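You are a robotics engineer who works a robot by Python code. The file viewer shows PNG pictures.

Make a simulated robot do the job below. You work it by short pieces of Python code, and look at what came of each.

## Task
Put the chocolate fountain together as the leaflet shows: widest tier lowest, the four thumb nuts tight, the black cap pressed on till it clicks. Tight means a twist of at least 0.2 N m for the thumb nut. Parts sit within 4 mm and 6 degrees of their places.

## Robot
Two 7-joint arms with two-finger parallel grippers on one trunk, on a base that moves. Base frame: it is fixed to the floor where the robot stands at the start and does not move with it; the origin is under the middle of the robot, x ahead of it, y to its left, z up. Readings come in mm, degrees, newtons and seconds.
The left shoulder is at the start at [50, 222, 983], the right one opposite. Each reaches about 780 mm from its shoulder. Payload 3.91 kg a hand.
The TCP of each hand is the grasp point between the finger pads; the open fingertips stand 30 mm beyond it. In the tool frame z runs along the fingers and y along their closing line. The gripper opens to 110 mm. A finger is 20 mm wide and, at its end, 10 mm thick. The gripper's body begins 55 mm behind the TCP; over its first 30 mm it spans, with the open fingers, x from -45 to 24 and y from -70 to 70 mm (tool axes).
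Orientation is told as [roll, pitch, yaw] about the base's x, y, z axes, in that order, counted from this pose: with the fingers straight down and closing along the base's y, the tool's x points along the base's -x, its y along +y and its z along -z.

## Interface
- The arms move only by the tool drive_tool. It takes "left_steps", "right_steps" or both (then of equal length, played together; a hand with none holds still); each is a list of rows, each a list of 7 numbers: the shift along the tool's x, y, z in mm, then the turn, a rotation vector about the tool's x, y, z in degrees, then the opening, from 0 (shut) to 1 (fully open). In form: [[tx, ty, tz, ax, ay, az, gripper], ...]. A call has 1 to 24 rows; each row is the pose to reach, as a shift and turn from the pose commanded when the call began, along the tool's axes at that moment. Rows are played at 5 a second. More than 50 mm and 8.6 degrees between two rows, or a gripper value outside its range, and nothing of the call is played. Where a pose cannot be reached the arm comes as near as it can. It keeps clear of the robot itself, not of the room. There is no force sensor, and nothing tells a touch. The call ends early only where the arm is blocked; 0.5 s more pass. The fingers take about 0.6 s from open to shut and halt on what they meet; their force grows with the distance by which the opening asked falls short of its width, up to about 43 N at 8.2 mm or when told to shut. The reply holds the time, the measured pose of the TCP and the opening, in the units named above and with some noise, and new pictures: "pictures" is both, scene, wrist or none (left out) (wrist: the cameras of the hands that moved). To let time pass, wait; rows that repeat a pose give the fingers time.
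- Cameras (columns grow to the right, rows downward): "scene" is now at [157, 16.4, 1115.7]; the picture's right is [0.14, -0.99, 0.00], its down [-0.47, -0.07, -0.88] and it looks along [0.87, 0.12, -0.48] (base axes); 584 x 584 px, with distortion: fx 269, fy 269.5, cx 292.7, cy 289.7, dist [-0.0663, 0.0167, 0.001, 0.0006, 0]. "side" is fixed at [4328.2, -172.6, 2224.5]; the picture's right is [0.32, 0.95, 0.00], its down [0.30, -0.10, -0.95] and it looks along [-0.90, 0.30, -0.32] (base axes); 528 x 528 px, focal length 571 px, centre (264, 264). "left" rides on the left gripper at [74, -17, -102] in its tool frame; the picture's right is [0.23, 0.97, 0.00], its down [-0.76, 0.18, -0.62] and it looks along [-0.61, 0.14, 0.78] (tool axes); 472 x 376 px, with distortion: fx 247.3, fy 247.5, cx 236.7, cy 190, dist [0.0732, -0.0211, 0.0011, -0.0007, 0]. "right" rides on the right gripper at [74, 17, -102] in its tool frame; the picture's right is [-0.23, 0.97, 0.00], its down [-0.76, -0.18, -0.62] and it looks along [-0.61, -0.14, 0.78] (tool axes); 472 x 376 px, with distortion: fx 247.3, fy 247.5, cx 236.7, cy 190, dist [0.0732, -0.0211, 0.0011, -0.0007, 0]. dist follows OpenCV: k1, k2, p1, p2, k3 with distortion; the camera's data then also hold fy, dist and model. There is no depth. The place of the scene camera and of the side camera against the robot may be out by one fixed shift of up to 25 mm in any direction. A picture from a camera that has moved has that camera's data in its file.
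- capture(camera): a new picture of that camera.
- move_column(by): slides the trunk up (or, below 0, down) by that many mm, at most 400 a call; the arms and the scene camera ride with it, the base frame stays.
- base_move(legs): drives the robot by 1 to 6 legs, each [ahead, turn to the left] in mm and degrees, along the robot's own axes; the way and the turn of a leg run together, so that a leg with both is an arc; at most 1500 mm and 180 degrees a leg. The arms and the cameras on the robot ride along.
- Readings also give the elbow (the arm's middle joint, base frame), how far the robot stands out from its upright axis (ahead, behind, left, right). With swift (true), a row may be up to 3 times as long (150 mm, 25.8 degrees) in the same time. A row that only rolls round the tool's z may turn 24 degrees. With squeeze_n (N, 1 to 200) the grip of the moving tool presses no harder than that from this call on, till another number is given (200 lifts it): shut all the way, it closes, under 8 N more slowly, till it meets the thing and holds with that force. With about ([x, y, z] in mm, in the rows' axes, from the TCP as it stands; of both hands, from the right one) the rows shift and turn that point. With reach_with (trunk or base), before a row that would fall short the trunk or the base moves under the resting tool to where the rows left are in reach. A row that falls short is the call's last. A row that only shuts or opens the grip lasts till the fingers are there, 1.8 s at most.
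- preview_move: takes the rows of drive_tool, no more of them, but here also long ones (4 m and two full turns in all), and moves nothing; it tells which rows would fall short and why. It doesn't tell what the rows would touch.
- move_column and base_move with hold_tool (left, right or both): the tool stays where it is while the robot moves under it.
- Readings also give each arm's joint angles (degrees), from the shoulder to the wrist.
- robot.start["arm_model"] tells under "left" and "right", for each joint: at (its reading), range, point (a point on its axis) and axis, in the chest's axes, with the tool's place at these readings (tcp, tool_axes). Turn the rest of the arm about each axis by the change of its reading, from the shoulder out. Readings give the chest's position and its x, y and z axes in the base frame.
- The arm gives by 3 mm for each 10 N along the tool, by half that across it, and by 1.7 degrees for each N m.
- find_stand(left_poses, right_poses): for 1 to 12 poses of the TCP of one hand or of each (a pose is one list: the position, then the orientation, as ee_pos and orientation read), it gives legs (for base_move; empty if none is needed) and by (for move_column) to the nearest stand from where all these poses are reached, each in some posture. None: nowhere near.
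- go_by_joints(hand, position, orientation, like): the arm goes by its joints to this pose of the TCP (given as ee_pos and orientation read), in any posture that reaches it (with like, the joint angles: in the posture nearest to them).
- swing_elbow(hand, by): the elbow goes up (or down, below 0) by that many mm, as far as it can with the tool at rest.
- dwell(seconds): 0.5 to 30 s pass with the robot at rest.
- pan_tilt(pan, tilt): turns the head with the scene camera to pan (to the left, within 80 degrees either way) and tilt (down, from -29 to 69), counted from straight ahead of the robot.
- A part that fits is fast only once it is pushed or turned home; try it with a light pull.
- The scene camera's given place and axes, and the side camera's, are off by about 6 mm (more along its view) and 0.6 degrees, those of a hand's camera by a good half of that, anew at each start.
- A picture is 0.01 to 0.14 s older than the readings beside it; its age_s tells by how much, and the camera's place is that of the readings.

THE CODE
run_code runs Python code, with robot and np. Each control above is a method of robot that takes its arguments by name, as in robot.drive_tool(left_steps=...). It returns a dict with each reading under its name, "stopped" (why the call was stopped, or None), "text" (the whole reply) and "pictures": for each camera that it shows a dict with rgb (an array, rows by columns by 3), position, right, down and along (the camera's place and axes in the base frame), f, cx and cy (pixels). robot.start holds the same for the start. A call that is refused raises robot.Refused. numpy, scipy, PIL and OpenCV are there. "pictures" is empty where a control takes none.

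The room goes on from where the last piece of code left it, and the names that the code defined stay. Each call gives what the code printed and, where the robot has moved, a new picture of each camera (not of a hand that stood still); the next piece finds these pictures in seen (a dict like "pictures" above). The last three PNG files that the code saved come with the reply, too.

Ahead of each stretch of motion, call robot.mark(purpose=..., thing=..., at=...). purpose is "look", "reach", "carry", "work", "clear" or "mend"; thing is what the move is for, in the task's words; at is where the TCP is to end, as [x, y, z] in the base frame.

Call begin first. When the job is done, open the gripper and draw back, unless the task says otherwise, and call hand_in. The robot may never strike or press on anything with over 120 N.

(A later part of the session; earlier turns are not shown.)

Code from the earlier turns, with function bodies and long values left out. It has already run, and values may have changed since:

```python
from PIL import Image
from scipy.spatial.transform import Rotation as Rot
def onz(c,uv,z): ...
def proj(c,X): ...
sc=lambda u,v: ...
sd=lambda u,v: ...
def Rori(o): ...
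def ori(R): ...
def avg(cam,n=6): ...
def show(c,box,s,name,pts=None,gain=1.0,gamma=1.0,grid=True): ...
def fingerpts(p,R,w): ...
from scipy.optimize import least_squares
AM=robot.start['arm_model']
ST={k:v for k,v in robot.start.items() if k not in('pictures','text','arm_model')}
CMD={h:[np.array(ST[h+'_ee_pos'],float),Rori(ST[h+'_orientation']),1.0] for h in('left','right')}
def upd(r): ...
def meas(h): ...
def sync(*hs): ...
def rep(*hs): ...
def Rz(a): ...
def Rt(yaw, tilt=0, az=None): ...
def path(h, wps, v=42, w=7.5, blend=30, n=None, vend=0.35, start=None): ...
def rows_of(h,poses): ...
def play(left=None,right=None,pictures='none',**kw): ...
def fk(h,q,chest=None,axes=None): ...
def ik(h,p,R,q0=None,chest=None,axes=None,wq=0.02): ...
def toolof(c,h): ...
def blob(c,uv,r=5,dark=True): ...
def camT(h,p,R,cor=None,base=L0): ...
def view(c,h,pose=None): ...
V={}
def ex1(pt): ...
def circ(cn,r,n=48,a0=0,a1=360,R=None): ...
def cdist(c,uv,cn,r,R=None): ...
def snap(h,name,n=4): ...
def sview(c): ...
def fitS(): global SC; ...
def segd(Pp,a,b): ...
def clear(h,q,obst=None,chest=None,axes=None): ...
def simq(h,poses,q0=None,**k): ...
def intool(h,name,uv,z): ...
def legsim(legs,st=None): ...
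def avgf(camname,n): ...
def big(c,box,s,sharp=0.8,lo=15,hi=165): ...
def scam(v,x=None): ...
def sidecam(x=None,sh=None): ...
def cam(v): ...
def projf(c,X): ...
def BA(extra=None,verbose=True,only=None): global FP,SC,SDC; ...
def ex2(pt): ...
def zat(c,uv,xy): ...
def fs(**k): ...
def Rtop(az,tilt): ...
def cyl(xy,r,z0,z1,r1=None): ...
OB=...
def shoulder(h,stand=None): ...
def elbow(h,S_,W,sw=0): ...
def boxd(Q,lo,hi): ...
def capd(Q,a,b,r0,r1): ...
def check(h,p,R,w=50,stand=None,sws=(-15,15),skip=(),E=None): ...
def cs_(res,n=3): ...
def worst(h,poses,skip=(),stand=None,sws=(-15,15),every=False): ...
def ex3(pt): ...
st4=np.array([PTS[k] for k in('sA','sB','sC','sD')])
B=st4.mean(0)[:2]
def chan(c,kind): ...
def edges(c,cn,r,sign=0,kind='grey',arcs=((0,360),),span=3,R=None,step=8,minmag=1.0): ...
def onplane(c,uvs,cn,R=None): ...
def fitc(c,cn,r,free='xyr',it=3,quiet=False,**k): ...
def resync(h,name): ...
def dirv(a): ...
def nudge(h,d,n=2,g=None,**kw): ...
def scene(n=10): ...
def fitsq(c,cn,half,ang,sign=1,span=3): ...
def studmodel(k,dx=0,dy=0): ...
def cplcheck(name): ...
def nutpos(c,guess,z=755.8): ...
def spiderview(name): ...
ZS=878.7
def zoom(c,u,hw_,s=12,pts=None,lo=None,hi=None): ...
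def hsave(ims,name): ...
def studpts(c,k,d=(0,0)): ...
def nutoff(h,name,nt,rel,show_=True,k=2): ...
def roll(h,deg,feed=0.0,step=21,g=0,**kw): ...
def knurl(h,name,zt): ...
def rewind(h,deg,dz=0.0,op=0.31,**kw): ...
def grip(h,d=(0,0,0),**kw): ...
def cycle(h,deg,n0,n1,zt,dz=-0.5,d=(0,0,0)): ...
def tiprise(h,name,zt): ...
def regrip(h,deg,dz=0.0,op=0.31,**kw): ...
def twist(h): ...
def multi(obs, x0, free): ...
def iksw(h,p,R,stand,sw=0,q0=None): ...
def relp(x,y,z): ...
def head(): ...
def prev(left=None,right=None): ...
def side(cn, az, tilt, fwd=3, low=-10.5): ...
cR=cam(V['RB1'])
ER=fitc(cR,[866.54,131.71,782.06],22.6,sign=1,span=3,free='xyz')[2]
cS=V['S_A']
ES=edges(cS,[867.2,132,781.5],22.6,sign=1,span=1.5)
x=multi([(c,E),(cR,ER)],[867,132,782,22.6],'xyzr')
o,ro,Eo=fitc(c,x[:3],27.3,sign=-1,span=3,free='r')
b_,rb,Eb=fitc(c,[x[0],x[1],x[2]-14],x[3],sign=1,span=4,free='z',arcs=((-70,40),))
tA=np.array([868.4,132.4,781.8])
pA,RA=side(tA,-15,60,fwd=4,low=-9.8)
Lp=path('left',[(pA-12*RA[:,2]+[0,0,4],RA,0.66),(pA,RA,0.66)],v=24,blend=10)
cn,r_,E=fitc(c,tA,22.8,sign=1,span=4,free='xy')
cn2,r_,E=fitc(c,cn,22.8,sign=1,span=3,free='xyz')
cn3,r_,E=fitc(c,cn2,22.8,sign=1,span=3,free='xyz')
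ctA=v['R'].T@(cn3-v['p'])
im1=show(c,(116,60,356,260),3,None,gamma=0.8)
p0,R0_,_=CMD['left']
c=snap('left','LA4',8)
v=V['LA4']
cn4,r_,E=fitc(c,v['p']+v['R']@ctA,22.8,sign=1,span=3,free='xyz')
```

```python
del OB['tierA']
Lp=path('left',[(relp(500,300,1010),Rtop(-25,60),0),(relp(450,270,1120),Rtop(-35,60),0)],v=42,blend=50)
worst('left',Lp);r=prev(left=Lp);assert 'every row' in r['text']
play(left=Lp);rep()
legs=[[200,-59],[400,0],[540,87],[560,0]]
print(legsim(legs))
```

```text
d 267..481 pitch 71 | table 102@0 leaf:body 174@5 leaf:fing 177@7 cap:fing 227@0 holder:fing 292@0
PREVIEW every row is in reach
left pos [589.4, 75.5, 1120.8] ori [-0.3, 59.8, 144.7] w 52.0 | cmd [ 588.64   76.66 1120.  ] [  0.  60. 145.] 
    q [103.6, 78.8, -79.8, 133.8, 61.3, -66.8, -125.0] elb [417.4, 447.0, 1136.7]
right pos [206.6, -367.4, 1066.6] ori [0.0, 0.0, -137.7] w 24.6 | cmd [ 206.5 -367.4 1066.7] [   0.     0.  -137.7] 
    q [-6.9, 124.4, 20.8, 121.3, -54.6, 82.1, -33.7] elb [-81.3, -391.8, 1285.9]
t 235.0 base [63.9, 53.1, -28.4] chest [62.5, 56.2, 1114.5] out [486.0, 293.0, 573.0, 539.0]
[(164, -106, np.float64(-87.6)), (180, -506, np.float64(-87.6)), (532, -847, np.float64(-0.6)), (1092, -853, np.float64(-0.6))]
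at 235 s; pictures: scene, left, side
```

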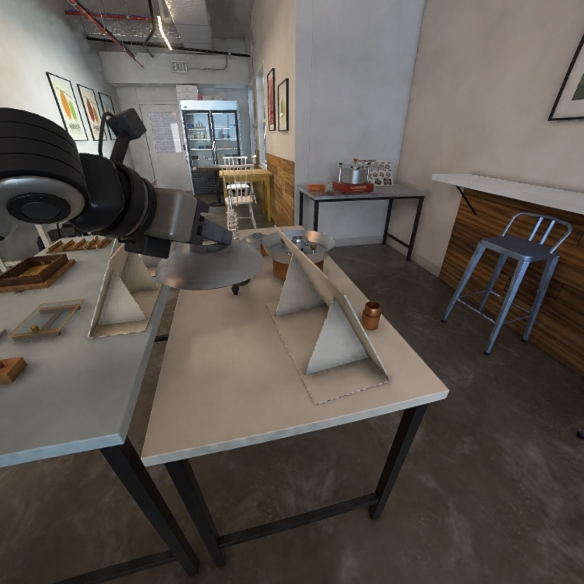

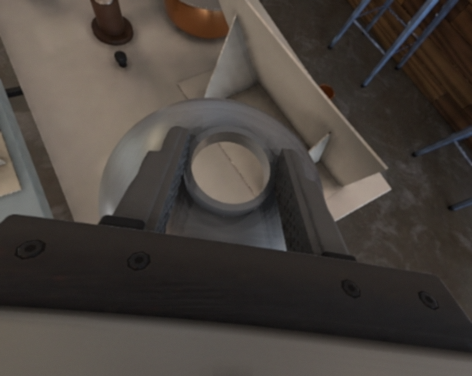

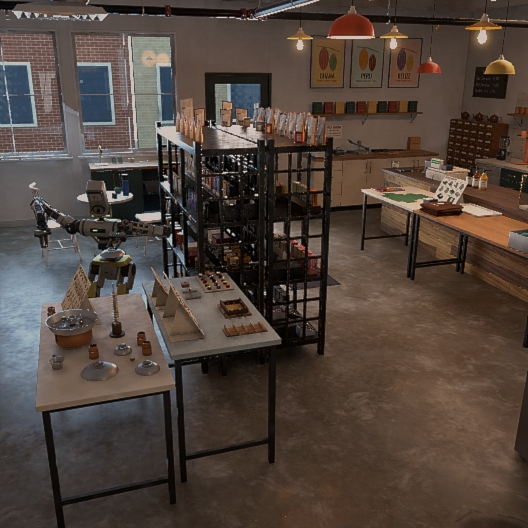

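```python
robot.mark(purpose='carry',thing='thumb nut',at=[1122,-171,896])
r=upd(robot.base_move(legs=[[200,-59],[385,0],[540,88],[540,0]]));print(r['stopped']);rep()
```

```text
None
left pos [1521.7, -524.6, 1121.2] ori [-0.1, 59.9, 175.2] w 52.0 | cmd [ 588.64   76.66 1120.  ] [  0.  60. 145.] 
    q [103.4, 78.6, -79.6, 133.7, 61.2, -66.8, -124.9] elb [1187.7, -293.4, 1134.1]
right pos [1415.1, -1099.8, 1068.0] ori [-0.1, 0.0, -107.1] w 24.6 | cmd [ 206.5 -367.4 1066.7] [   0.     0.  -137.7] 
    q [-6.9, 124.4, 20.8, 121.2, -54.7, 82.1, -33.8] elb [1183.7, -1265.8, 1284.9]
t 246.6 base [1081.8, -804.4, 1.7] chest [1078.4, -806.1, 1114.4] out [486.0, 293.0, 573.0, 539.0]
at 247 s; pictures: scene, right, left, side
```

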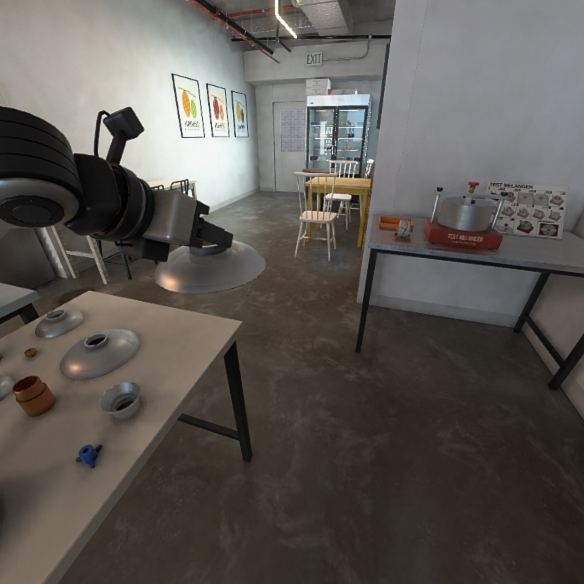

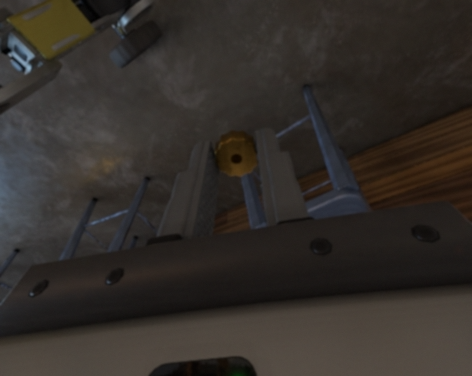

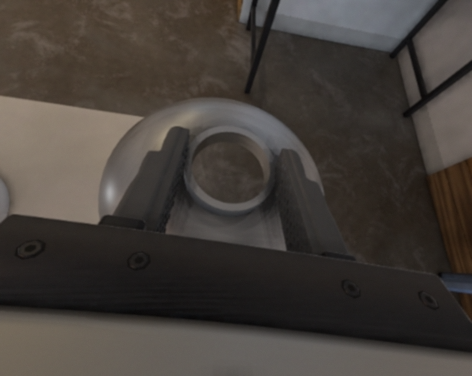

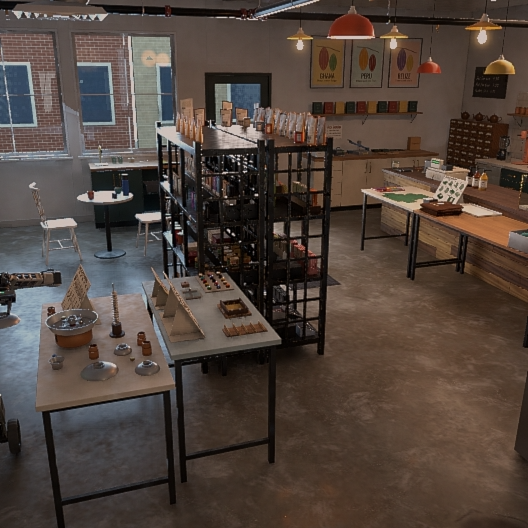

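```python
def ikr(h,p,R,stand,sw=0,q0=None):
    # limited IK with the elbow drawn to a swivel angle
    c=np.array([stand[0],stand[1],stand[3]],float);A=Rz(stand[2]);S_=shoulder(h,stand);E,d=elbow(h,S_,p-190*R[:,2],sw)
    rg=np.array(AM[h]['range'],float);best=None;sg=1 if h=='left' else -1
    seeds=[q0] if q0 is not None else [[70,50,-80,90,sg*a,b,j7] for a,b in((70,-sg*70),(0,0),(70,sg*70)) for j7 in(-110,110)]
    for q in seeds:
        def f(q):
            P_,R_,J=fk(h,q,c,A);return np.r_[P_-p,200*Rot.from_matrix(R_.T@R).as_rotvec(),0.02*(J[3]-E)]
        s=least_squares(f,np.clip(np.array(q,float),rg[:,0]+1,rg[:,1]-1),bounds=(rg[:,0],rg[:,1]),max_nfev=40)
        if best is None or s.cost<best.cost-1e-3:best=s
        if best.cost<0.02:break
    q=best.x;return q.round(0),round(d),round(float(np.linalg.norm(best.fun[:6])),1),round(float(np.linalg.norm(best.fun[6:])/0.02))
def T_(z,az,tilt=60): return side([*B,z],az,tilt,2,-10.5)
for stand in [(1265,-660,132),(1300,-655,140)]:
    print('STAND',stand,shoulder('right',(*stand,1100)),shoulder('left',(*stand,1100)))
    for nm,h,(p,R),cz in [('studB','right',(np.array([1216,-265,895.]),Rt(150)),1090),('studD','right',(np.array([1122,-171,895.]),Rt(150)),1090),('nutC','right',(np.array([1506,70,775.]),Rt(90)),1070),
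        ('tubeC','right',(np.array([1396,-123,800.]),Rt(150)),1090),('auger','right',(np.array([1160,23,1060.]),Rt(120)),1200),('augerhi','right',(np.array([*B,1275.]),Rt(150)),1240),
        ('big','right',side([1573,-105,784],85,60),1150),('mid','right',side([1627,134,778],75,60),1150),('tubeB','right',side([1446,156,790],90,60),1150),
        ('hi165','right',T_(1225,165),1150),('lo165','right',T_(937,165),1150),('hi145','right',T_(1225,145),1150),('lo145','right',T_(937,145),1150),
        ('Lhi','left',T_(1225,80),1150),('Llo','left',T_(994,80),1150),('tubeR','left',side([784,-343,790],110,60),1150),('crown','right',(np.array([1450,-312,805.]),Rt(100)),1240),('crownhi','right',(np.array([*B,1245.]),Rt(150)),1240)]:
        print('  ',nm,ikr(h,p,R,(*stand,cz)))
```

```text
STAND (1265, -660, 132) [1396.67 -474.16 1100.  ] [1066.42 -771.52 1100.  ]
   studB (array([  89.,   65.,  -90.,  132.,  -91.,   90., -132.]), 276, 0.0, 0)
   studD (array([  89.,   49.,  -90.,   99.,  -91.,   90., -147.]), 409, 0.0, 0)
   nutC (array([  59.,   70.,  -64.,   39.,  -94.,   80., -171.]), 565, 0.0, 1)
   tubeC (array([ 114.,   96., -132.,  111.,   81.,  -74.,   -1.]), 365, 0.0, 35)
   auger (array([  96.,   40.,  -92.,   47.,  -88.,   95., -161.]), 553, 0.0, 0)
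   augerhi (array([ 124.,   49.,  -90.,   99.,  -63.,  110., -143.]), 410, 0.0, 0)
   big (array([  78.,  109., -147.,  113.,  142.,   55.,  146.]), 357, 0.3, 224)
   mid (array([ -6.,  72., -23.,  55.,  -4., -21., -72.]), 538, 0.1, 37)
   tubeB (array([ 14.,  65., -32.,  65.,   2., -28., -94.]), 516, 0.0, 1)
   hi165 (array([ 170.,   83., -128.,  130.,  -74.,   59.,   20.]), 282, 0.0, 67)
   lo165 (array([ 120.,   96., -147.,  140., -153.,   21.,   46.]), 239, 0.0, 37)
   hi145 (array([ 170.,   74., -124.,  138.,  -91.,   66.,   54.]), 249, 0.0, 10)
   lo145 (array([  26.,   83.,  -58.,  144.,   -1.,  -46., -100.]), 199, 18.6, 20)
   Lhi (array([ 107.,   -3.,  -70.,   96.,   62.,  -69., -125.]), 421, 0.0, 0)
   Llo (array([  86.,   -0.,  -96.,  107.,   27.,  -58., -105.]), 382, 0.0, 0)
   tubeR (array([ 54.,  46., -91.,  96.,  -9., -32., -94.]), 422, 0.0, 0)
   crown (array([  77.,   93., -147.,  127.,   32.,  -41.,   94.]), 299, 0.1, 223)
   crownhi (array([ 120.,   51.,  -90.,  103.,  -66.,  107., -142.]), 394, 0.0, 0)
STAND (1300, -655, 140) [1404.53 -452.65 1100.  ] [1118.87 -793.08 1100.  ]
   studB (array([  89.,   70.,  -90.,  134.,  -91.,   90., -126.]), 266, 0.0, 0)
   studD (array([  89.,   55.,  -90.,  102.,  -91.,   90., -143.]), 399, 0.0, 0)
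   nutC (array([  18.,   81.,  -26.,   53.,  -92.,   79., -164.]), 543, 0.0, 7)
   tubeC (array([ 112.,  107., -128.,  116.,   77.,  -78.,    3.]), 345, 0.1, 15)
   auger (array([  97.,   50.,  -93.,   55.,  -87.,   95., -155.]), 537, 0.0, 0)
   augerhi (array([ 128.,   54.,  -95.,  102.,  -62.,  110., -138.]), 401, 0.0, 0)
   big (array([  67.,  107., -147.,  117.,  -37.,  -67.,  -23.]), 342, 0.3, 287)
   mid (array([-40.,  77.,  -3.,  64., -10., -27., -51.]), 518, 0.4, 83)
   tubeB (array([ -9.,  69., -14.,  72.,  -2., -32., -84.]), 497, 0.2, 20)
   hi165 (array([ 170.,   88., -122.,  133.,  -80.,   67.,   28.]), 268, 0.0, 101)
   lo165 (array([ 121.,  106., -147.,  143., -155.,   27.,   44.]), 222, 0.0, 9)
   hi145 (array([ 170.,   77., -121.,  140.,  -94.,   75.,   59.]), 240, 0.0, 28)
   lo145 (array([ 30.,  86., -65., 144.,  -8., -50., -90.]), 187, 30.6, 37)
   Lhi (array([ 107.,   -5.,  -70.,   92.,   67.,  -62., -133.]), 435, 0.0, 0)
   Llo (array([  86.,   -2.,  -95.,  103.,   31.,  -50., -112.]), 398, 0.0, 0)
   tubeR (array([  59.,   36.,  -94.,   83.,   -1.,  -22., -102.]), 464, 0.0, 0)
   crown (array([  71.,   93., -147.,  130.,   22.,  -41.,  110.]), 286, 0.2, 263)
   crownhi (array([ 124.,   56.,  -94.,  106.,  -65.,  107., -137.]), 385, 0.0, 0)
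at 247 s; pictures: none, as the robot has not moved
```

```python
legs=[[126,0],[190,131.5]];print(legsim(legs))
r=upd(robot.base_move(legs=legs));print(r['stopped'])
r=upd(robot.pan_tilt(pan=-25,tilt=42));sync();CMD['left'][2]=0;CMD['right'][2]=0;rep()
c=scene(8);V['S_2']=c
show(c,(130,200,450,480),3,'a.png',proj(c,np.r_[circ([*B,891.7],22,20),st4[:,:3] if st4.shape[1]>2 else np.c_[st4,[ZS]*4]]))
```

```text
[(1204, -802, np.float64(1.8)), (1262, -663, np.float64(133.3))]
None
left pos [752.0, -541.0, 1120.6] ori [-0.2, 59.9, -50.8] w 52.0 | cmd [ 752.  -541.  1120.6] [ -0.2  59.9 -50.8] 
    q [103.3, 78.6, -79.6, 133.7, 61.2, -66.9, -124.8] elb [818.4, -940.5, 1136.7]
right pos [1239.0, -216.5, 1067.9] ori [-0.1, -0.1, 26.9] w 24.6 | cmd [1239.  -216.5 1067.9] [-0.1 -0.1 26.9] 
    q [-6.9, 124.5, 20.8, 121.2, -54.6, 82.1, -33.8] elb [1518.0, -268.3, 1287.1]
t 254.9 base [1266.6, -662.1, 136.0] chest [1262.6, -663.5, 1114.7] out [486.0, 293.0, 573.0, 538.0]
at 255 s; pictures: scene, right, left, side, a.png
```

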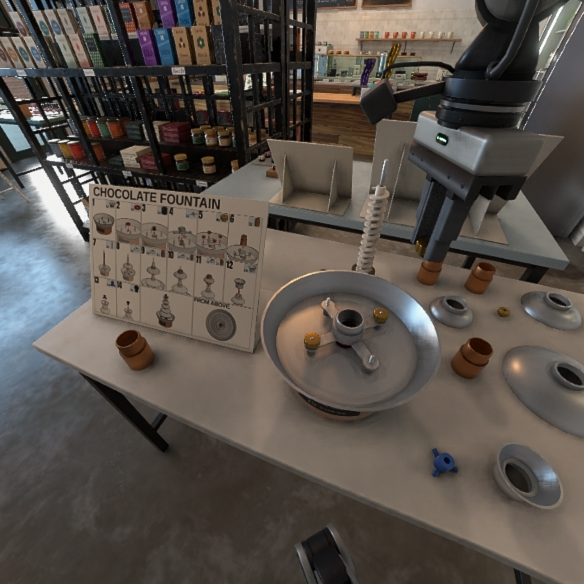

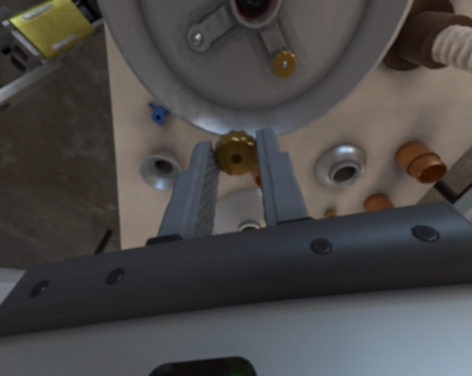

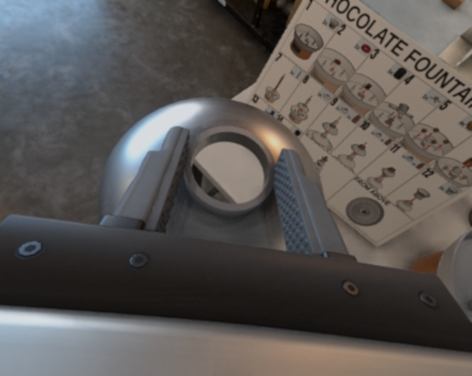

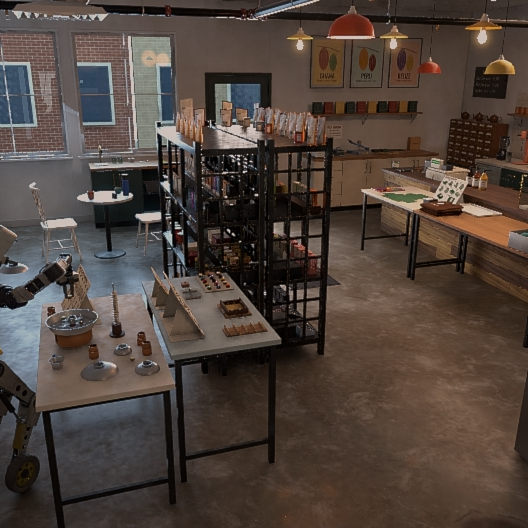

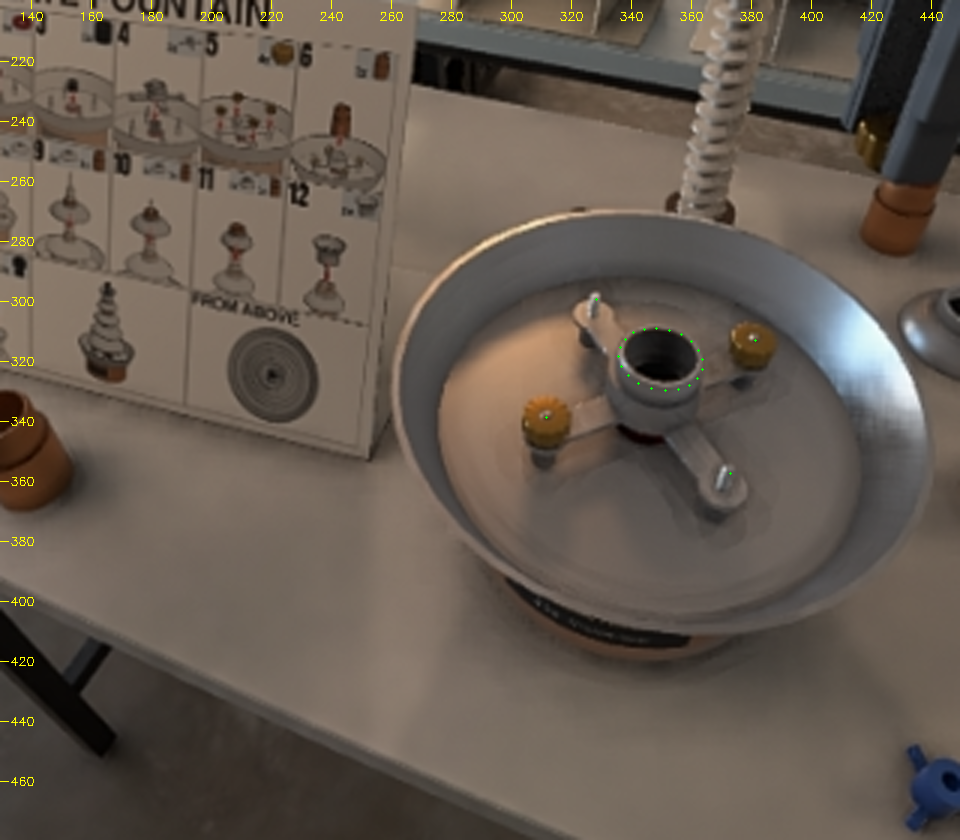

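```python
k=3;nt=np.array([0.25,0.15,19.39])
Rp=path('right',[([1150,-185,990],Rt(110),0),([*st4[k,:2],940.5],Rt(152),0)],v=30,w=7.8,blend=30)
worst('right',Rp,skip=('nuts','studs','spider'),sws=(0,45));r=prev(right=Rp);assert 'every row' in r['text']
robot.mark(purpose='carry',thing='thumb nut',at=[1122,-171,896])
play(right=Rp);rep('right')
c=snap('right','RD1',12);v=V['RD1']
hb,rh,E=fitc(c,[*B,891.7],19.5,sign=1,span=4,free='xy')
n_=fitc(c,v['p']+v['R']@nt,3.15,sign=1,span=3,step=15,quiet=True)[0];print('nut in tool',v['R'].T@(n_-v['p']))
u=proj(c,[[*st4[k,:2],ZS]]);print(u)
Image.fromarray(np.hstack([zoom(c,u,22,16),zoom(c,u,22,16,studpts(c,k,hb[:2]-B))])).save('a.png')
```

```text
d 325..395 pitch 103 | bowl:fing 70@17 auger:body 98@15 leaf:body 109@17 holder:fing 176@17 cap:fing 234@17
PREVIEW every row is in reach
right pos [1121.3, -173.8, 940.6] ori [-0.1, 0.0, 151.9] w 24.6 | cmd [1122.36 -171.29  940.5 ] [  0.   0. 152.] 
    q [-52.6, 135.0, 42.3, 103.7, -68.0, 67.0, -152.8] elb [1387.1, -197.3, 1239.6]
t 259.6 base [1266.6, -662.1, 136.0] chest [1262.6, -663.5, 1114.7] out [490.0, 293.0, 573.0, 498.0]
RD1 [1120.64 -173.49  941.  ] [ -0.04   0.03 151.92] cam-only [1119.98 -173.18  941.41]
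circle [1166.99 -217.05  891.7 ] r 19.50 n 25 rms 0.53
nut in tool [ 0.21  0.11 19.39]
[232.42 126.83]
at 260 s; pictures: scene, right, side, a.png
```

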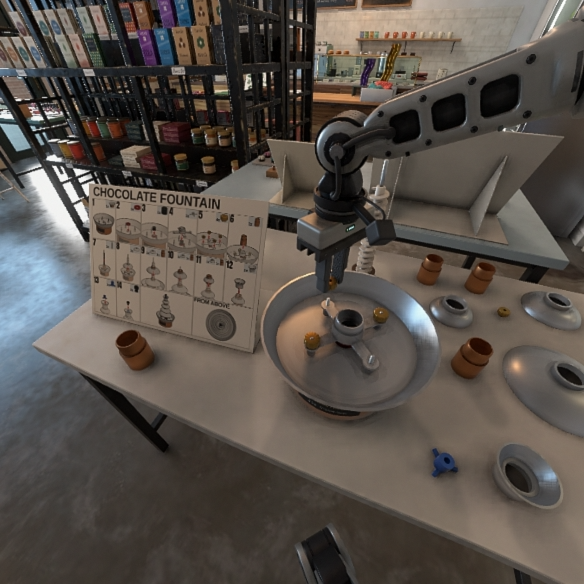

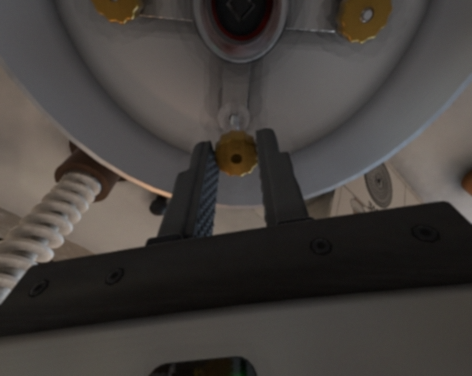

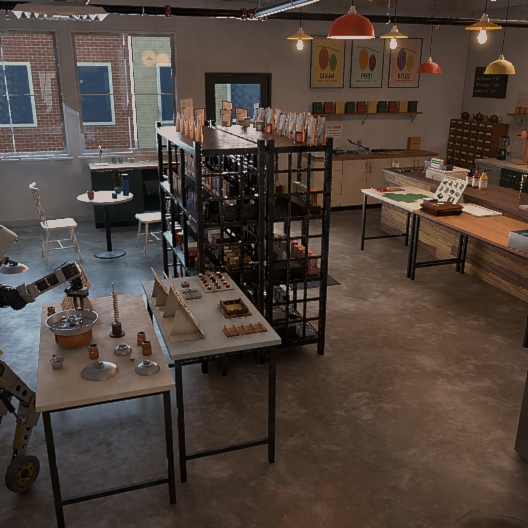

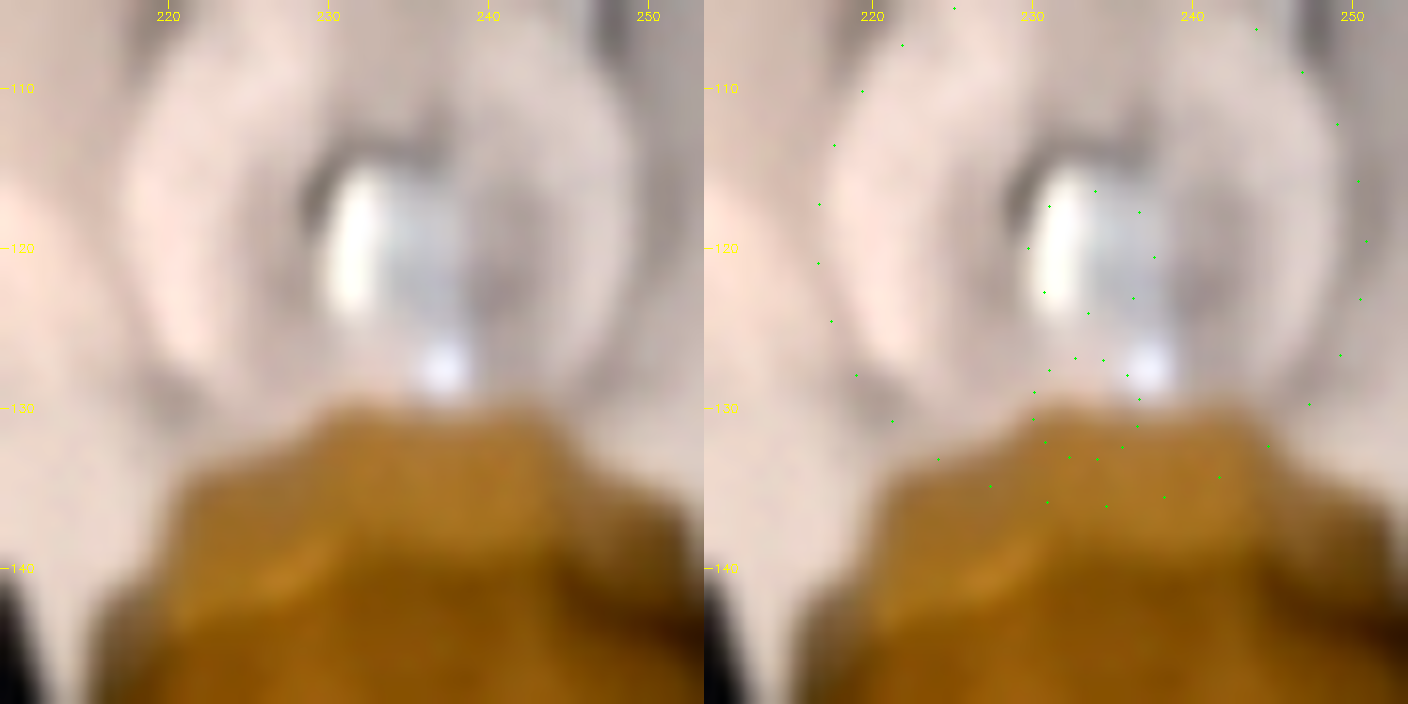

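```python
pl,rp,Ep=fitc(c,[*st4[k,:2],861.7],13,sign=-1,span=2.5,free='xyr',arcs=((20,110),(195,285)),step=6,minmag=0.4)
h2=fitc(c,[*B,891.7],22,sign=-1,span=3,free='xy',arcs=((60,240),))
h3=fitc(c,[*B,891.7],19.5,sign=1,span=2,free='xy',arcs=((60,240),))
for px in [(234.3,127.5),(234.3,127)]: print(onz(c,px,ZS))
Image.fromarray(zoom(c,u-[0,5],22,16,studpts(c,k,pl[:2]-st4[k,:2]))).save('a.png')
pts=np.r_[circ([*B,891.7],19.5,30),circ([*B,891.7],22,30),circ([*st4[0,:2],876],12.5,20),circ([*st4[2,:2],876],12.5,20),circ([*st4[0,:2],ZS],2.4,8),circ([*st4[2,:2],ZS],2.4,8)]
show(c,(80,0,400,100),5,'b.png',proj(c,pts),gamma=0.6)
```

```text
circle [1121.5  -171.01  861.7 ] r 12.04 n 29 rms 0.37
circle [1167.83 -217.57  891.7 ] r 22.00 n 21 rms 0.24
circle [1168.19 -217.83  891.7 ] r 19.50 n 14 rms 0.11
[1121.12 -171.95  878.7 ]
[1121.4 -172.2  878.7]
at 260 s; pictures: a.png, b.png
```

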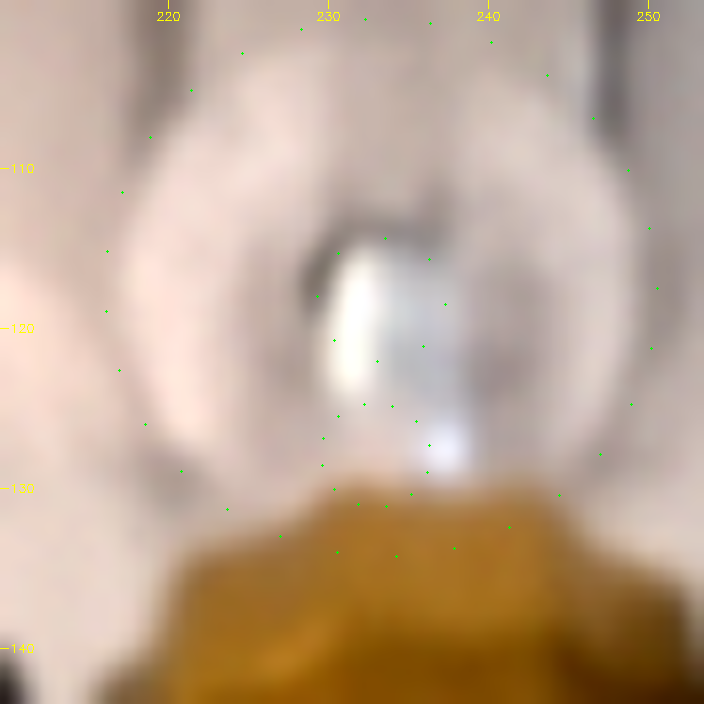

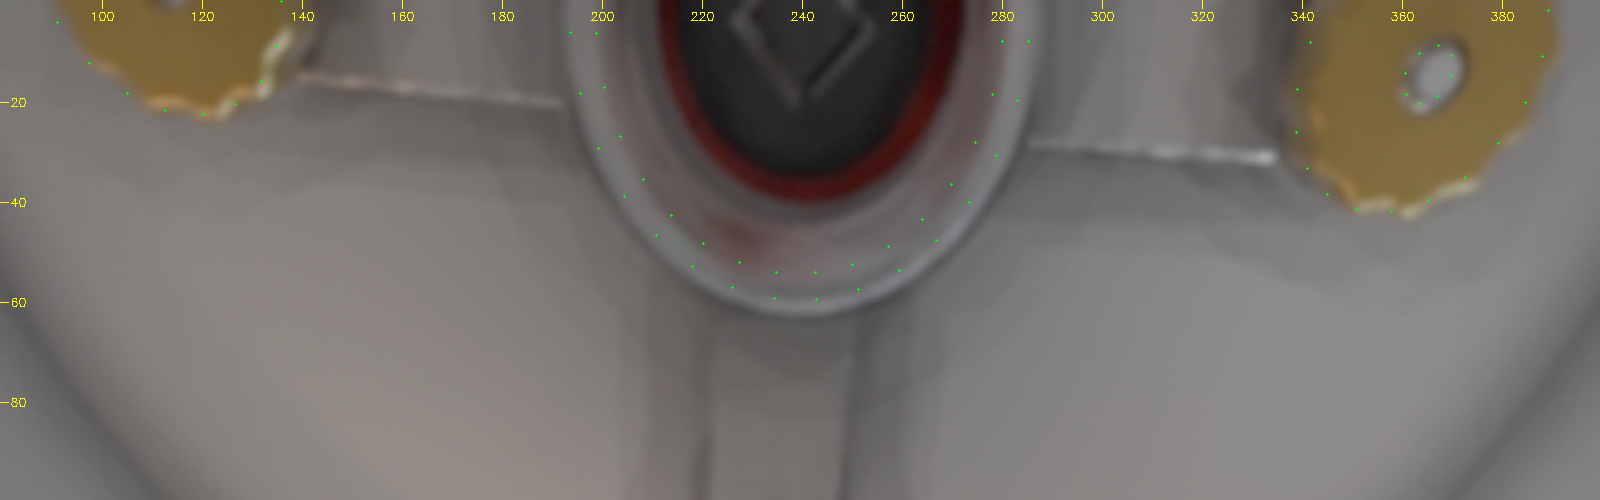

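```python
def nutoff2(h,name,nt,rel,k,arcs,g0=None):
    c=snap(h,name,12);v=V[name];nb_=v['p']+v['R']@(nt+[0,0,14.3]);g0=[*B,891.7] if g0 is None else g0
    h2=fitc(c,g0,22,sign=-1,span=3,free='xy',arcs=arcs,step=5)[0];h3=fitc(c,h2,19.5,sign=1,span=2,free='xy',arcs=arcs,step=5)[0]
    hb=(h2+h3)/2;off=hb[:2]+rel-nb_[:2];print('nut bottom',nb_,'offset to go',off)
    n_=fitc(c,v['p']+v['R']@nt,3.15,sign=1,span=3,step=15,quiet=True)[0];print('nut in tool',v['R'].T@(n_-v['p']))
    show(c,(166,0,306,190),5,'a.png',proj(c,np.r_[circ(hb,22,40),circ(hb,19.5,40),circ([*(hb[:2]+rel),861.7],12,28),circ([*(hb[:2]+rel),861.7],3,8)]),gamma=0.7,gain=1.3)
    return off,nb_,hb
rel=np.array([1121.2,-171.7])-np.array([1168.0,-217.7]);nt=np.array([0.21,0.11,19.39])
resync('right','RD1');p0=CMD['right'][0]
play(right=path('right',[(p0+[0.35,1.4,-26],Rt(164),0)],v=14));rep('right')
off,nb_,hb=nutoff2('right','RD2',nt,rel,3,((60,220),))
```

```text
right pos [1121.7, -171.8, 914.5] ori [-0.1, 0.0, 164.0] w 24.6 | cmd [1120.99 -172.09  915.  ] [  0.   0. 164.] 
    q [-57.3, 134.2, 43.5, 103.3, -71.6, 65.1, -164.0] elb [1384.2, -192.3, 1219.6]
t 260.5 base [1266.6, -662.1, 136.0] chest [1262.6, -663.4, 1114.9] out [492.0, 293.0, 573.0, 501.0]
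RD2 [1121.82 -171.55  913.78] [ -0.04   0.05 164.07] cam-only [1121.94 -171.3   913.06]
circle [1168.65 -217.9   891.7 ] r 22.00 n 32 rms 0.15
circle [1168.73 -218.57  891.7 ] r 19.50 n 22 rms 0.08
nut bottom [1122.03 -171.7   880.09] offset to go [-0.14 -0.53]
nut in tool [ 0.21  0.12 19.39]
at 261 s; pictures: scene, right, side, a.png
```

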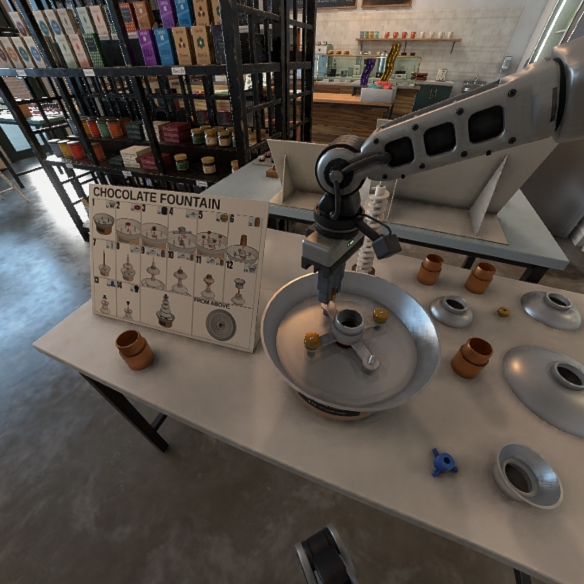

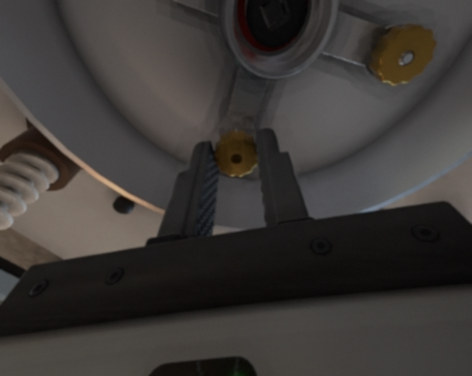

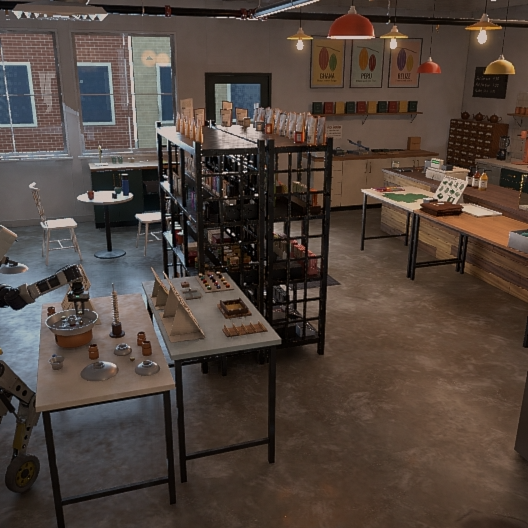

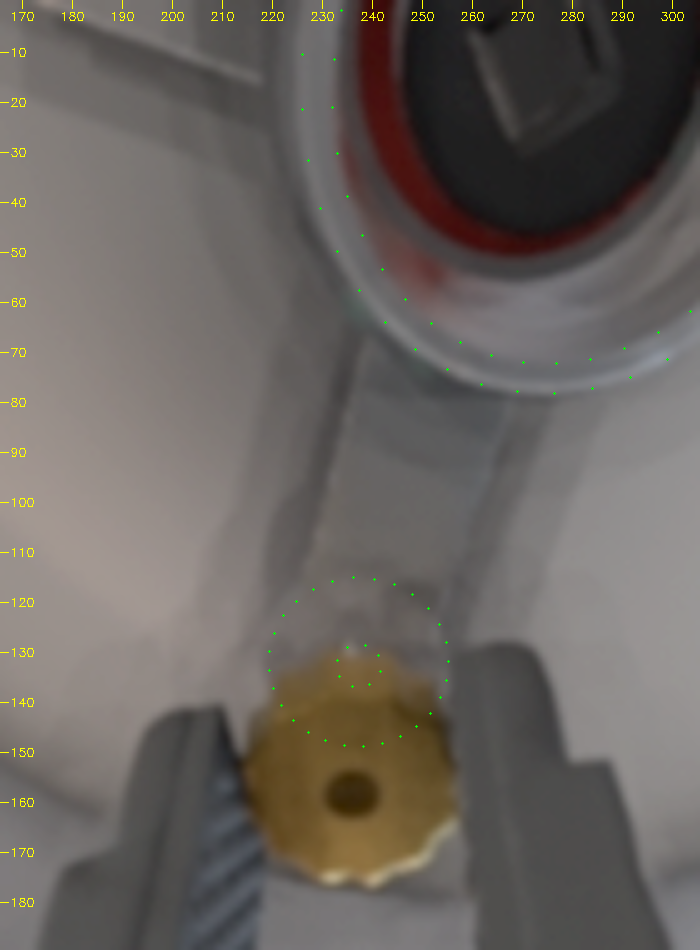

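```python
nudge('right',[-0.05,-0.25,-7],n=3)
off,nb_,hb=nutoff2('right','RD3',nt,rel,3,((60,220),));print('cmd z',CMD['right'][0][2],ST['right_ee_pos'])
```

```text
RD3 [1121.11 -172.61  907.52] [ -0.16   0.13 163.99] cam-only [1120.22 -172.33  907.44]
circle [1168.13 -217.55  891.7 ] r 22.00 n 32 rms 0.18
circle [1168.24 -218.1   891.7 ] r 19.50 n 22 rms 0.09
nut bottom [1121.38 -172.71  873.83] offset to go [0.01 0.88]
nut in tool [ 0.08  0.09 19.39]
cmd z 908.0029839037267 [1122.0, -172.9, 907.6]
at 261 s; pictures: scene, right, side, a.png
```

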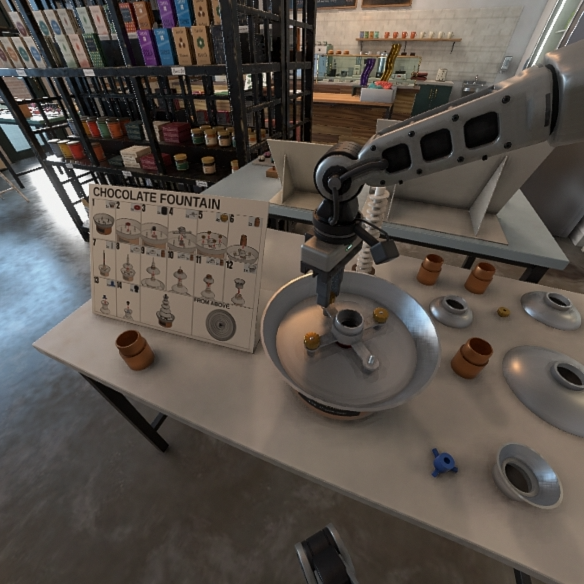

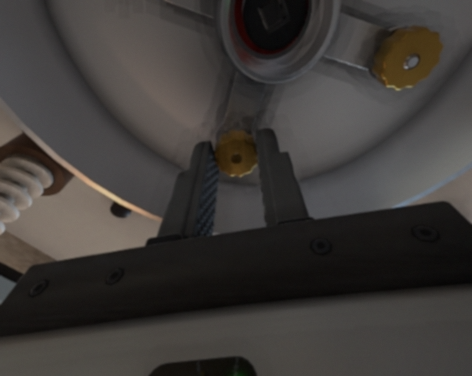

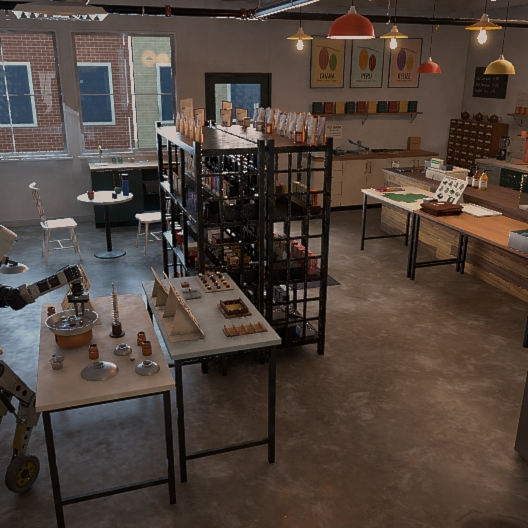

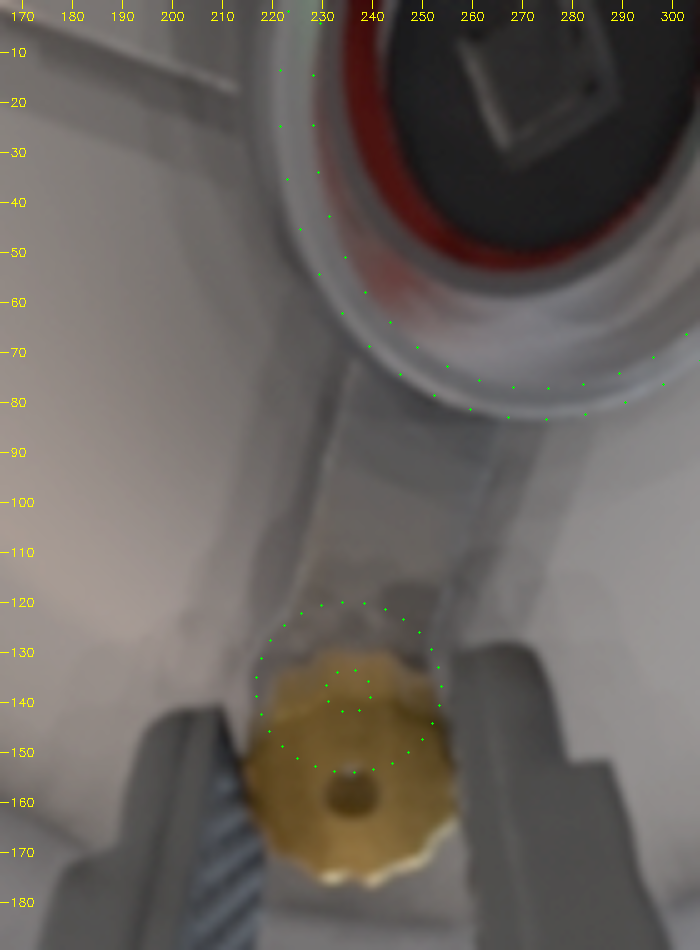

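```python
nudge('right',[0,0.4,-9.8],n=3)
c=snap('right','RD4',6);print('cmd z',CMD['right'][0][2],ST['right_ee_pos'],ST['right_joint angles'][6]);im0=zoom(c,(236,150),40,6)
robot.mark(purpose='work',thing='thumb nut',at=[1122,-171,895])
roll('right',333,1.2,step=22.5);print(ST['right_ee_pos'],CMD['right'][0],ST['right_joint angles'][6],twist('right'),ST['right_width'])
c=snap('right','RD5',6);Image.fromarray(np.hstack([im0,zoom(c,(236,150),40,6)])).save('a.png')
```

```text
RD4 [1122.98 -172.39  901.51] [ -0.05   0.   163.98] cam-only [1122.85 -172.88  901.52]
cmd z 898.2029839037267 [1123.1, -171.9, 901.5] -163.4
[1122.8, -171.9, 901.4] [1120.94 -171.94  897.  ] 164.3 0.4 24.6
RD5 [1122.8  -171.45  900.6 ] [  -0.06    0.01 -168.62] cam-only [1122.81 -171.    899.8 ]
at 266 s; pictures: scene, right, side, a.png
```

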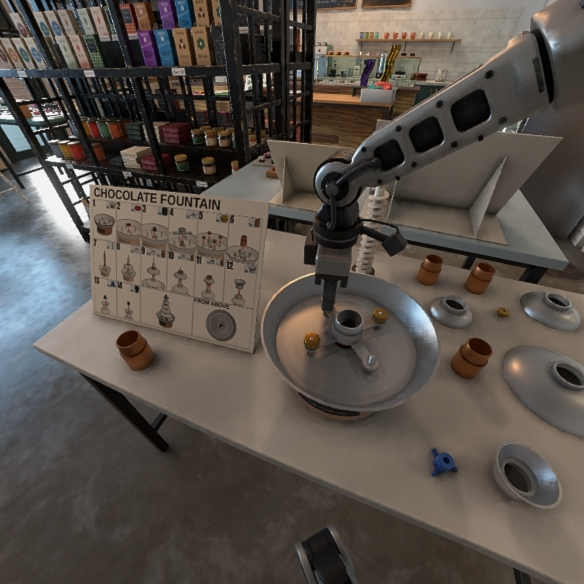

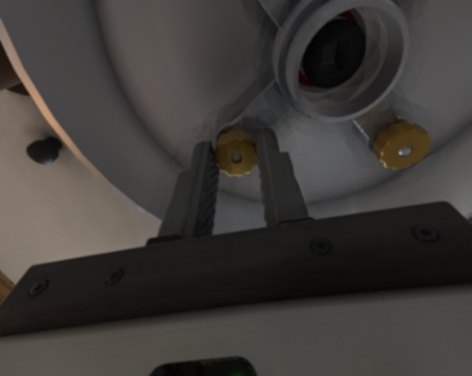

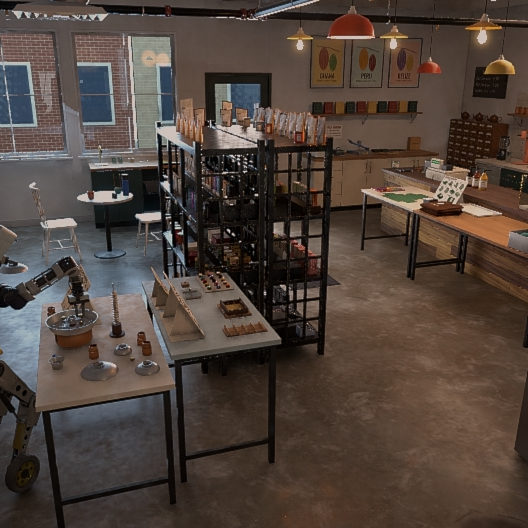

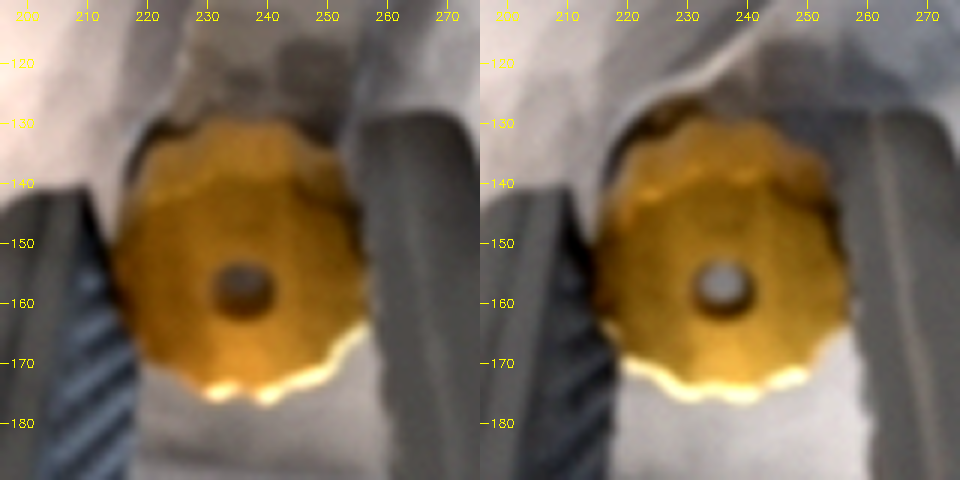

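```python
def regrip2(h,deg,dw=(0,0,0),op=0.31,**kw):
    p0,R,_=CMD[h];n=int(np.ceil(abs(deg)/23));f=np.arange(1,n+1)/n;d=R.T@np.array(dw,float)
    rows=[[*map(float,d),0,0,0,op]]+[[*map(float,d),0,0,float(-deg*t),op] for t in f];rows.append(rows[-1][:6]+[0])
    r=upd(robot.drive_tool(**{h+'_steps':rows},pictures='none',**kw))
    CMD[h]=[p0+np.array(dw,float),R@Rot.from_euler('z',-deg,degrees=True).as_matrix(),0]
    if r.get('stopped'): print(r['text'])
    return r
ims=[]
for i,dw in enumerate([(1.0,0,2.6),(0,0,0.3)]):
    regrip2('right',333,dw);a=(ST['right_ee_pos'],ST['right_joint angles'][6],ST['right_width']);c=snap('right','t',4);ims.append(zoom(c,(236,150),36,5))
    roll('right',333,1.0,step=22.5);print(a,'->',ST['right_ee_pos'],CMD['right'][0],ST['right_joint angles'][6],'twist',twist('right'),ST['right_width'])
    c=snap('right','t',4);ims.append(zoom(c,(236,150),36,5))
    if twist('right')>0.6: break
Image.fromarray(np.hstack(ims)).save('a.png')
```

```text
t [1122.41 -171.96  898.59] [  0.17  -0.01 164.1 ] cam-only [1121.43 -171.53  898.88]
([1123.4, -172.4, 898.3], -163.0, 23.9) -> [1122.3, -171.3, 897.1] [1121.94 -171.94  898.6 ] 164.8 twist -0.4 23.8
t [1122.41 -172.05  896.82] [  -0.22   -0.17 -169.34] cam-only [1122.51 -172.79  896.55]
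t [1121.79 -171.95  897.35] [  0.35  -0.02 164.19] cam-only [1120.88 -172.6   897.51]
([1122.7, -171.3, 897.2], -163.3, 24.5) -> [1122.7, -172.7, 896.6] [1121.94 -171.94  897.9 ] 166.0 twist -0.0 24.0
t [1121.51 -172.31  896.35] [  -0.27   -0.24 -168.98] cam-only [1120.33 -171.92  896.1 ]
at 281 s; pictures: scene, right, side, a.png
```

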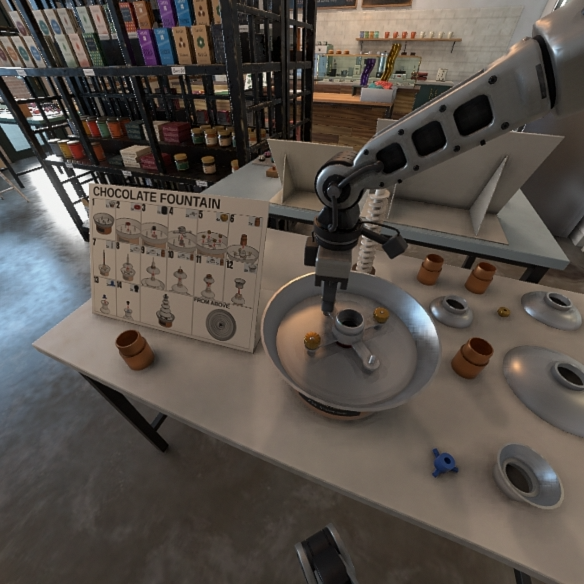

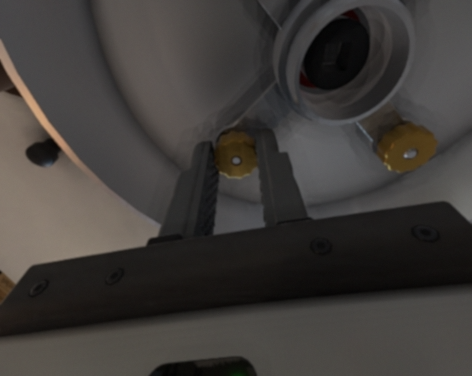

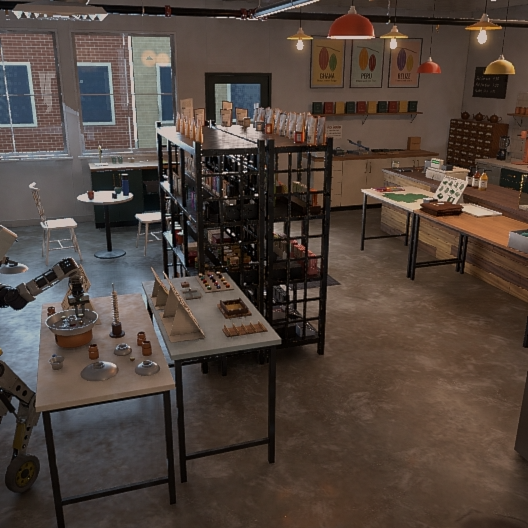

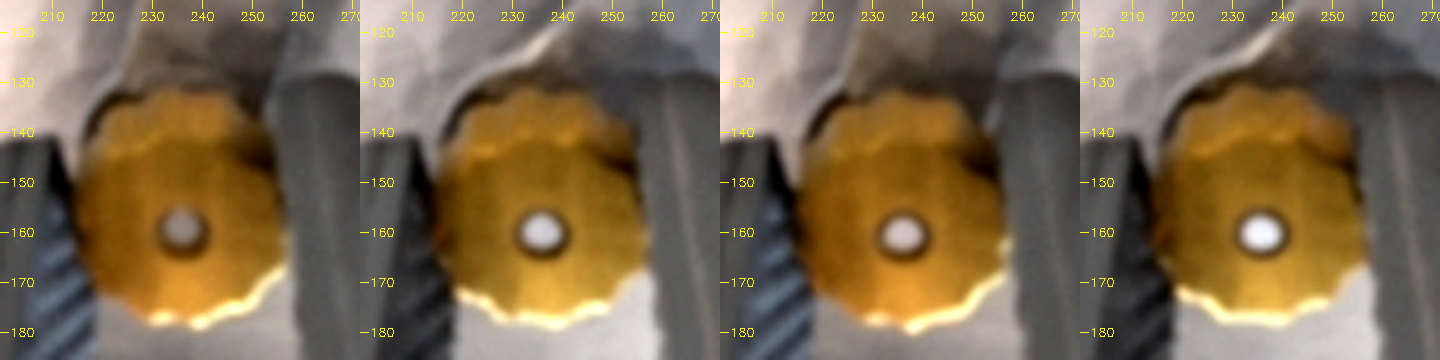

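```python
ims=[]
regrip2('right',333,(0,0,0.3));a=(ST['right_ee_pos'],ST['right_joint angles'][6],ST['right_width']);c=snap('right','t',4);ims.append(zoom(c,(236,150),36,7))
roll('right',333,1.0,step=22.5);print(a,'->',ST['right_ee_pos'],CMD['right'][0],ST['right_joint angles'][6],'twist',twist('right'),ST['right_width'])
c=snap('right','t',4);ims.append(zoom(c,(236,150),36,7))
Image.fromarray(np.hstack(ims)).save('a.png')
```

```text
t [1122.89 -172.72  897.25] [  0.3    0.01 164.35] cam-only [1122.08 -173.34  897.19]
([1123.7, -172.1, 897.3], -163.3, 24.6) -> [1122.6, -171.8, 897.7] [1121.94 -171.94  897.2 ] 166.0 twist -0.1 24.6
t [1122.45 -171.93  897.59] [   0.01    0.14 -169.05] cam-only [1122.31 -172.06  897.49]
at 289 s; pictures: scene, side, a.png
```

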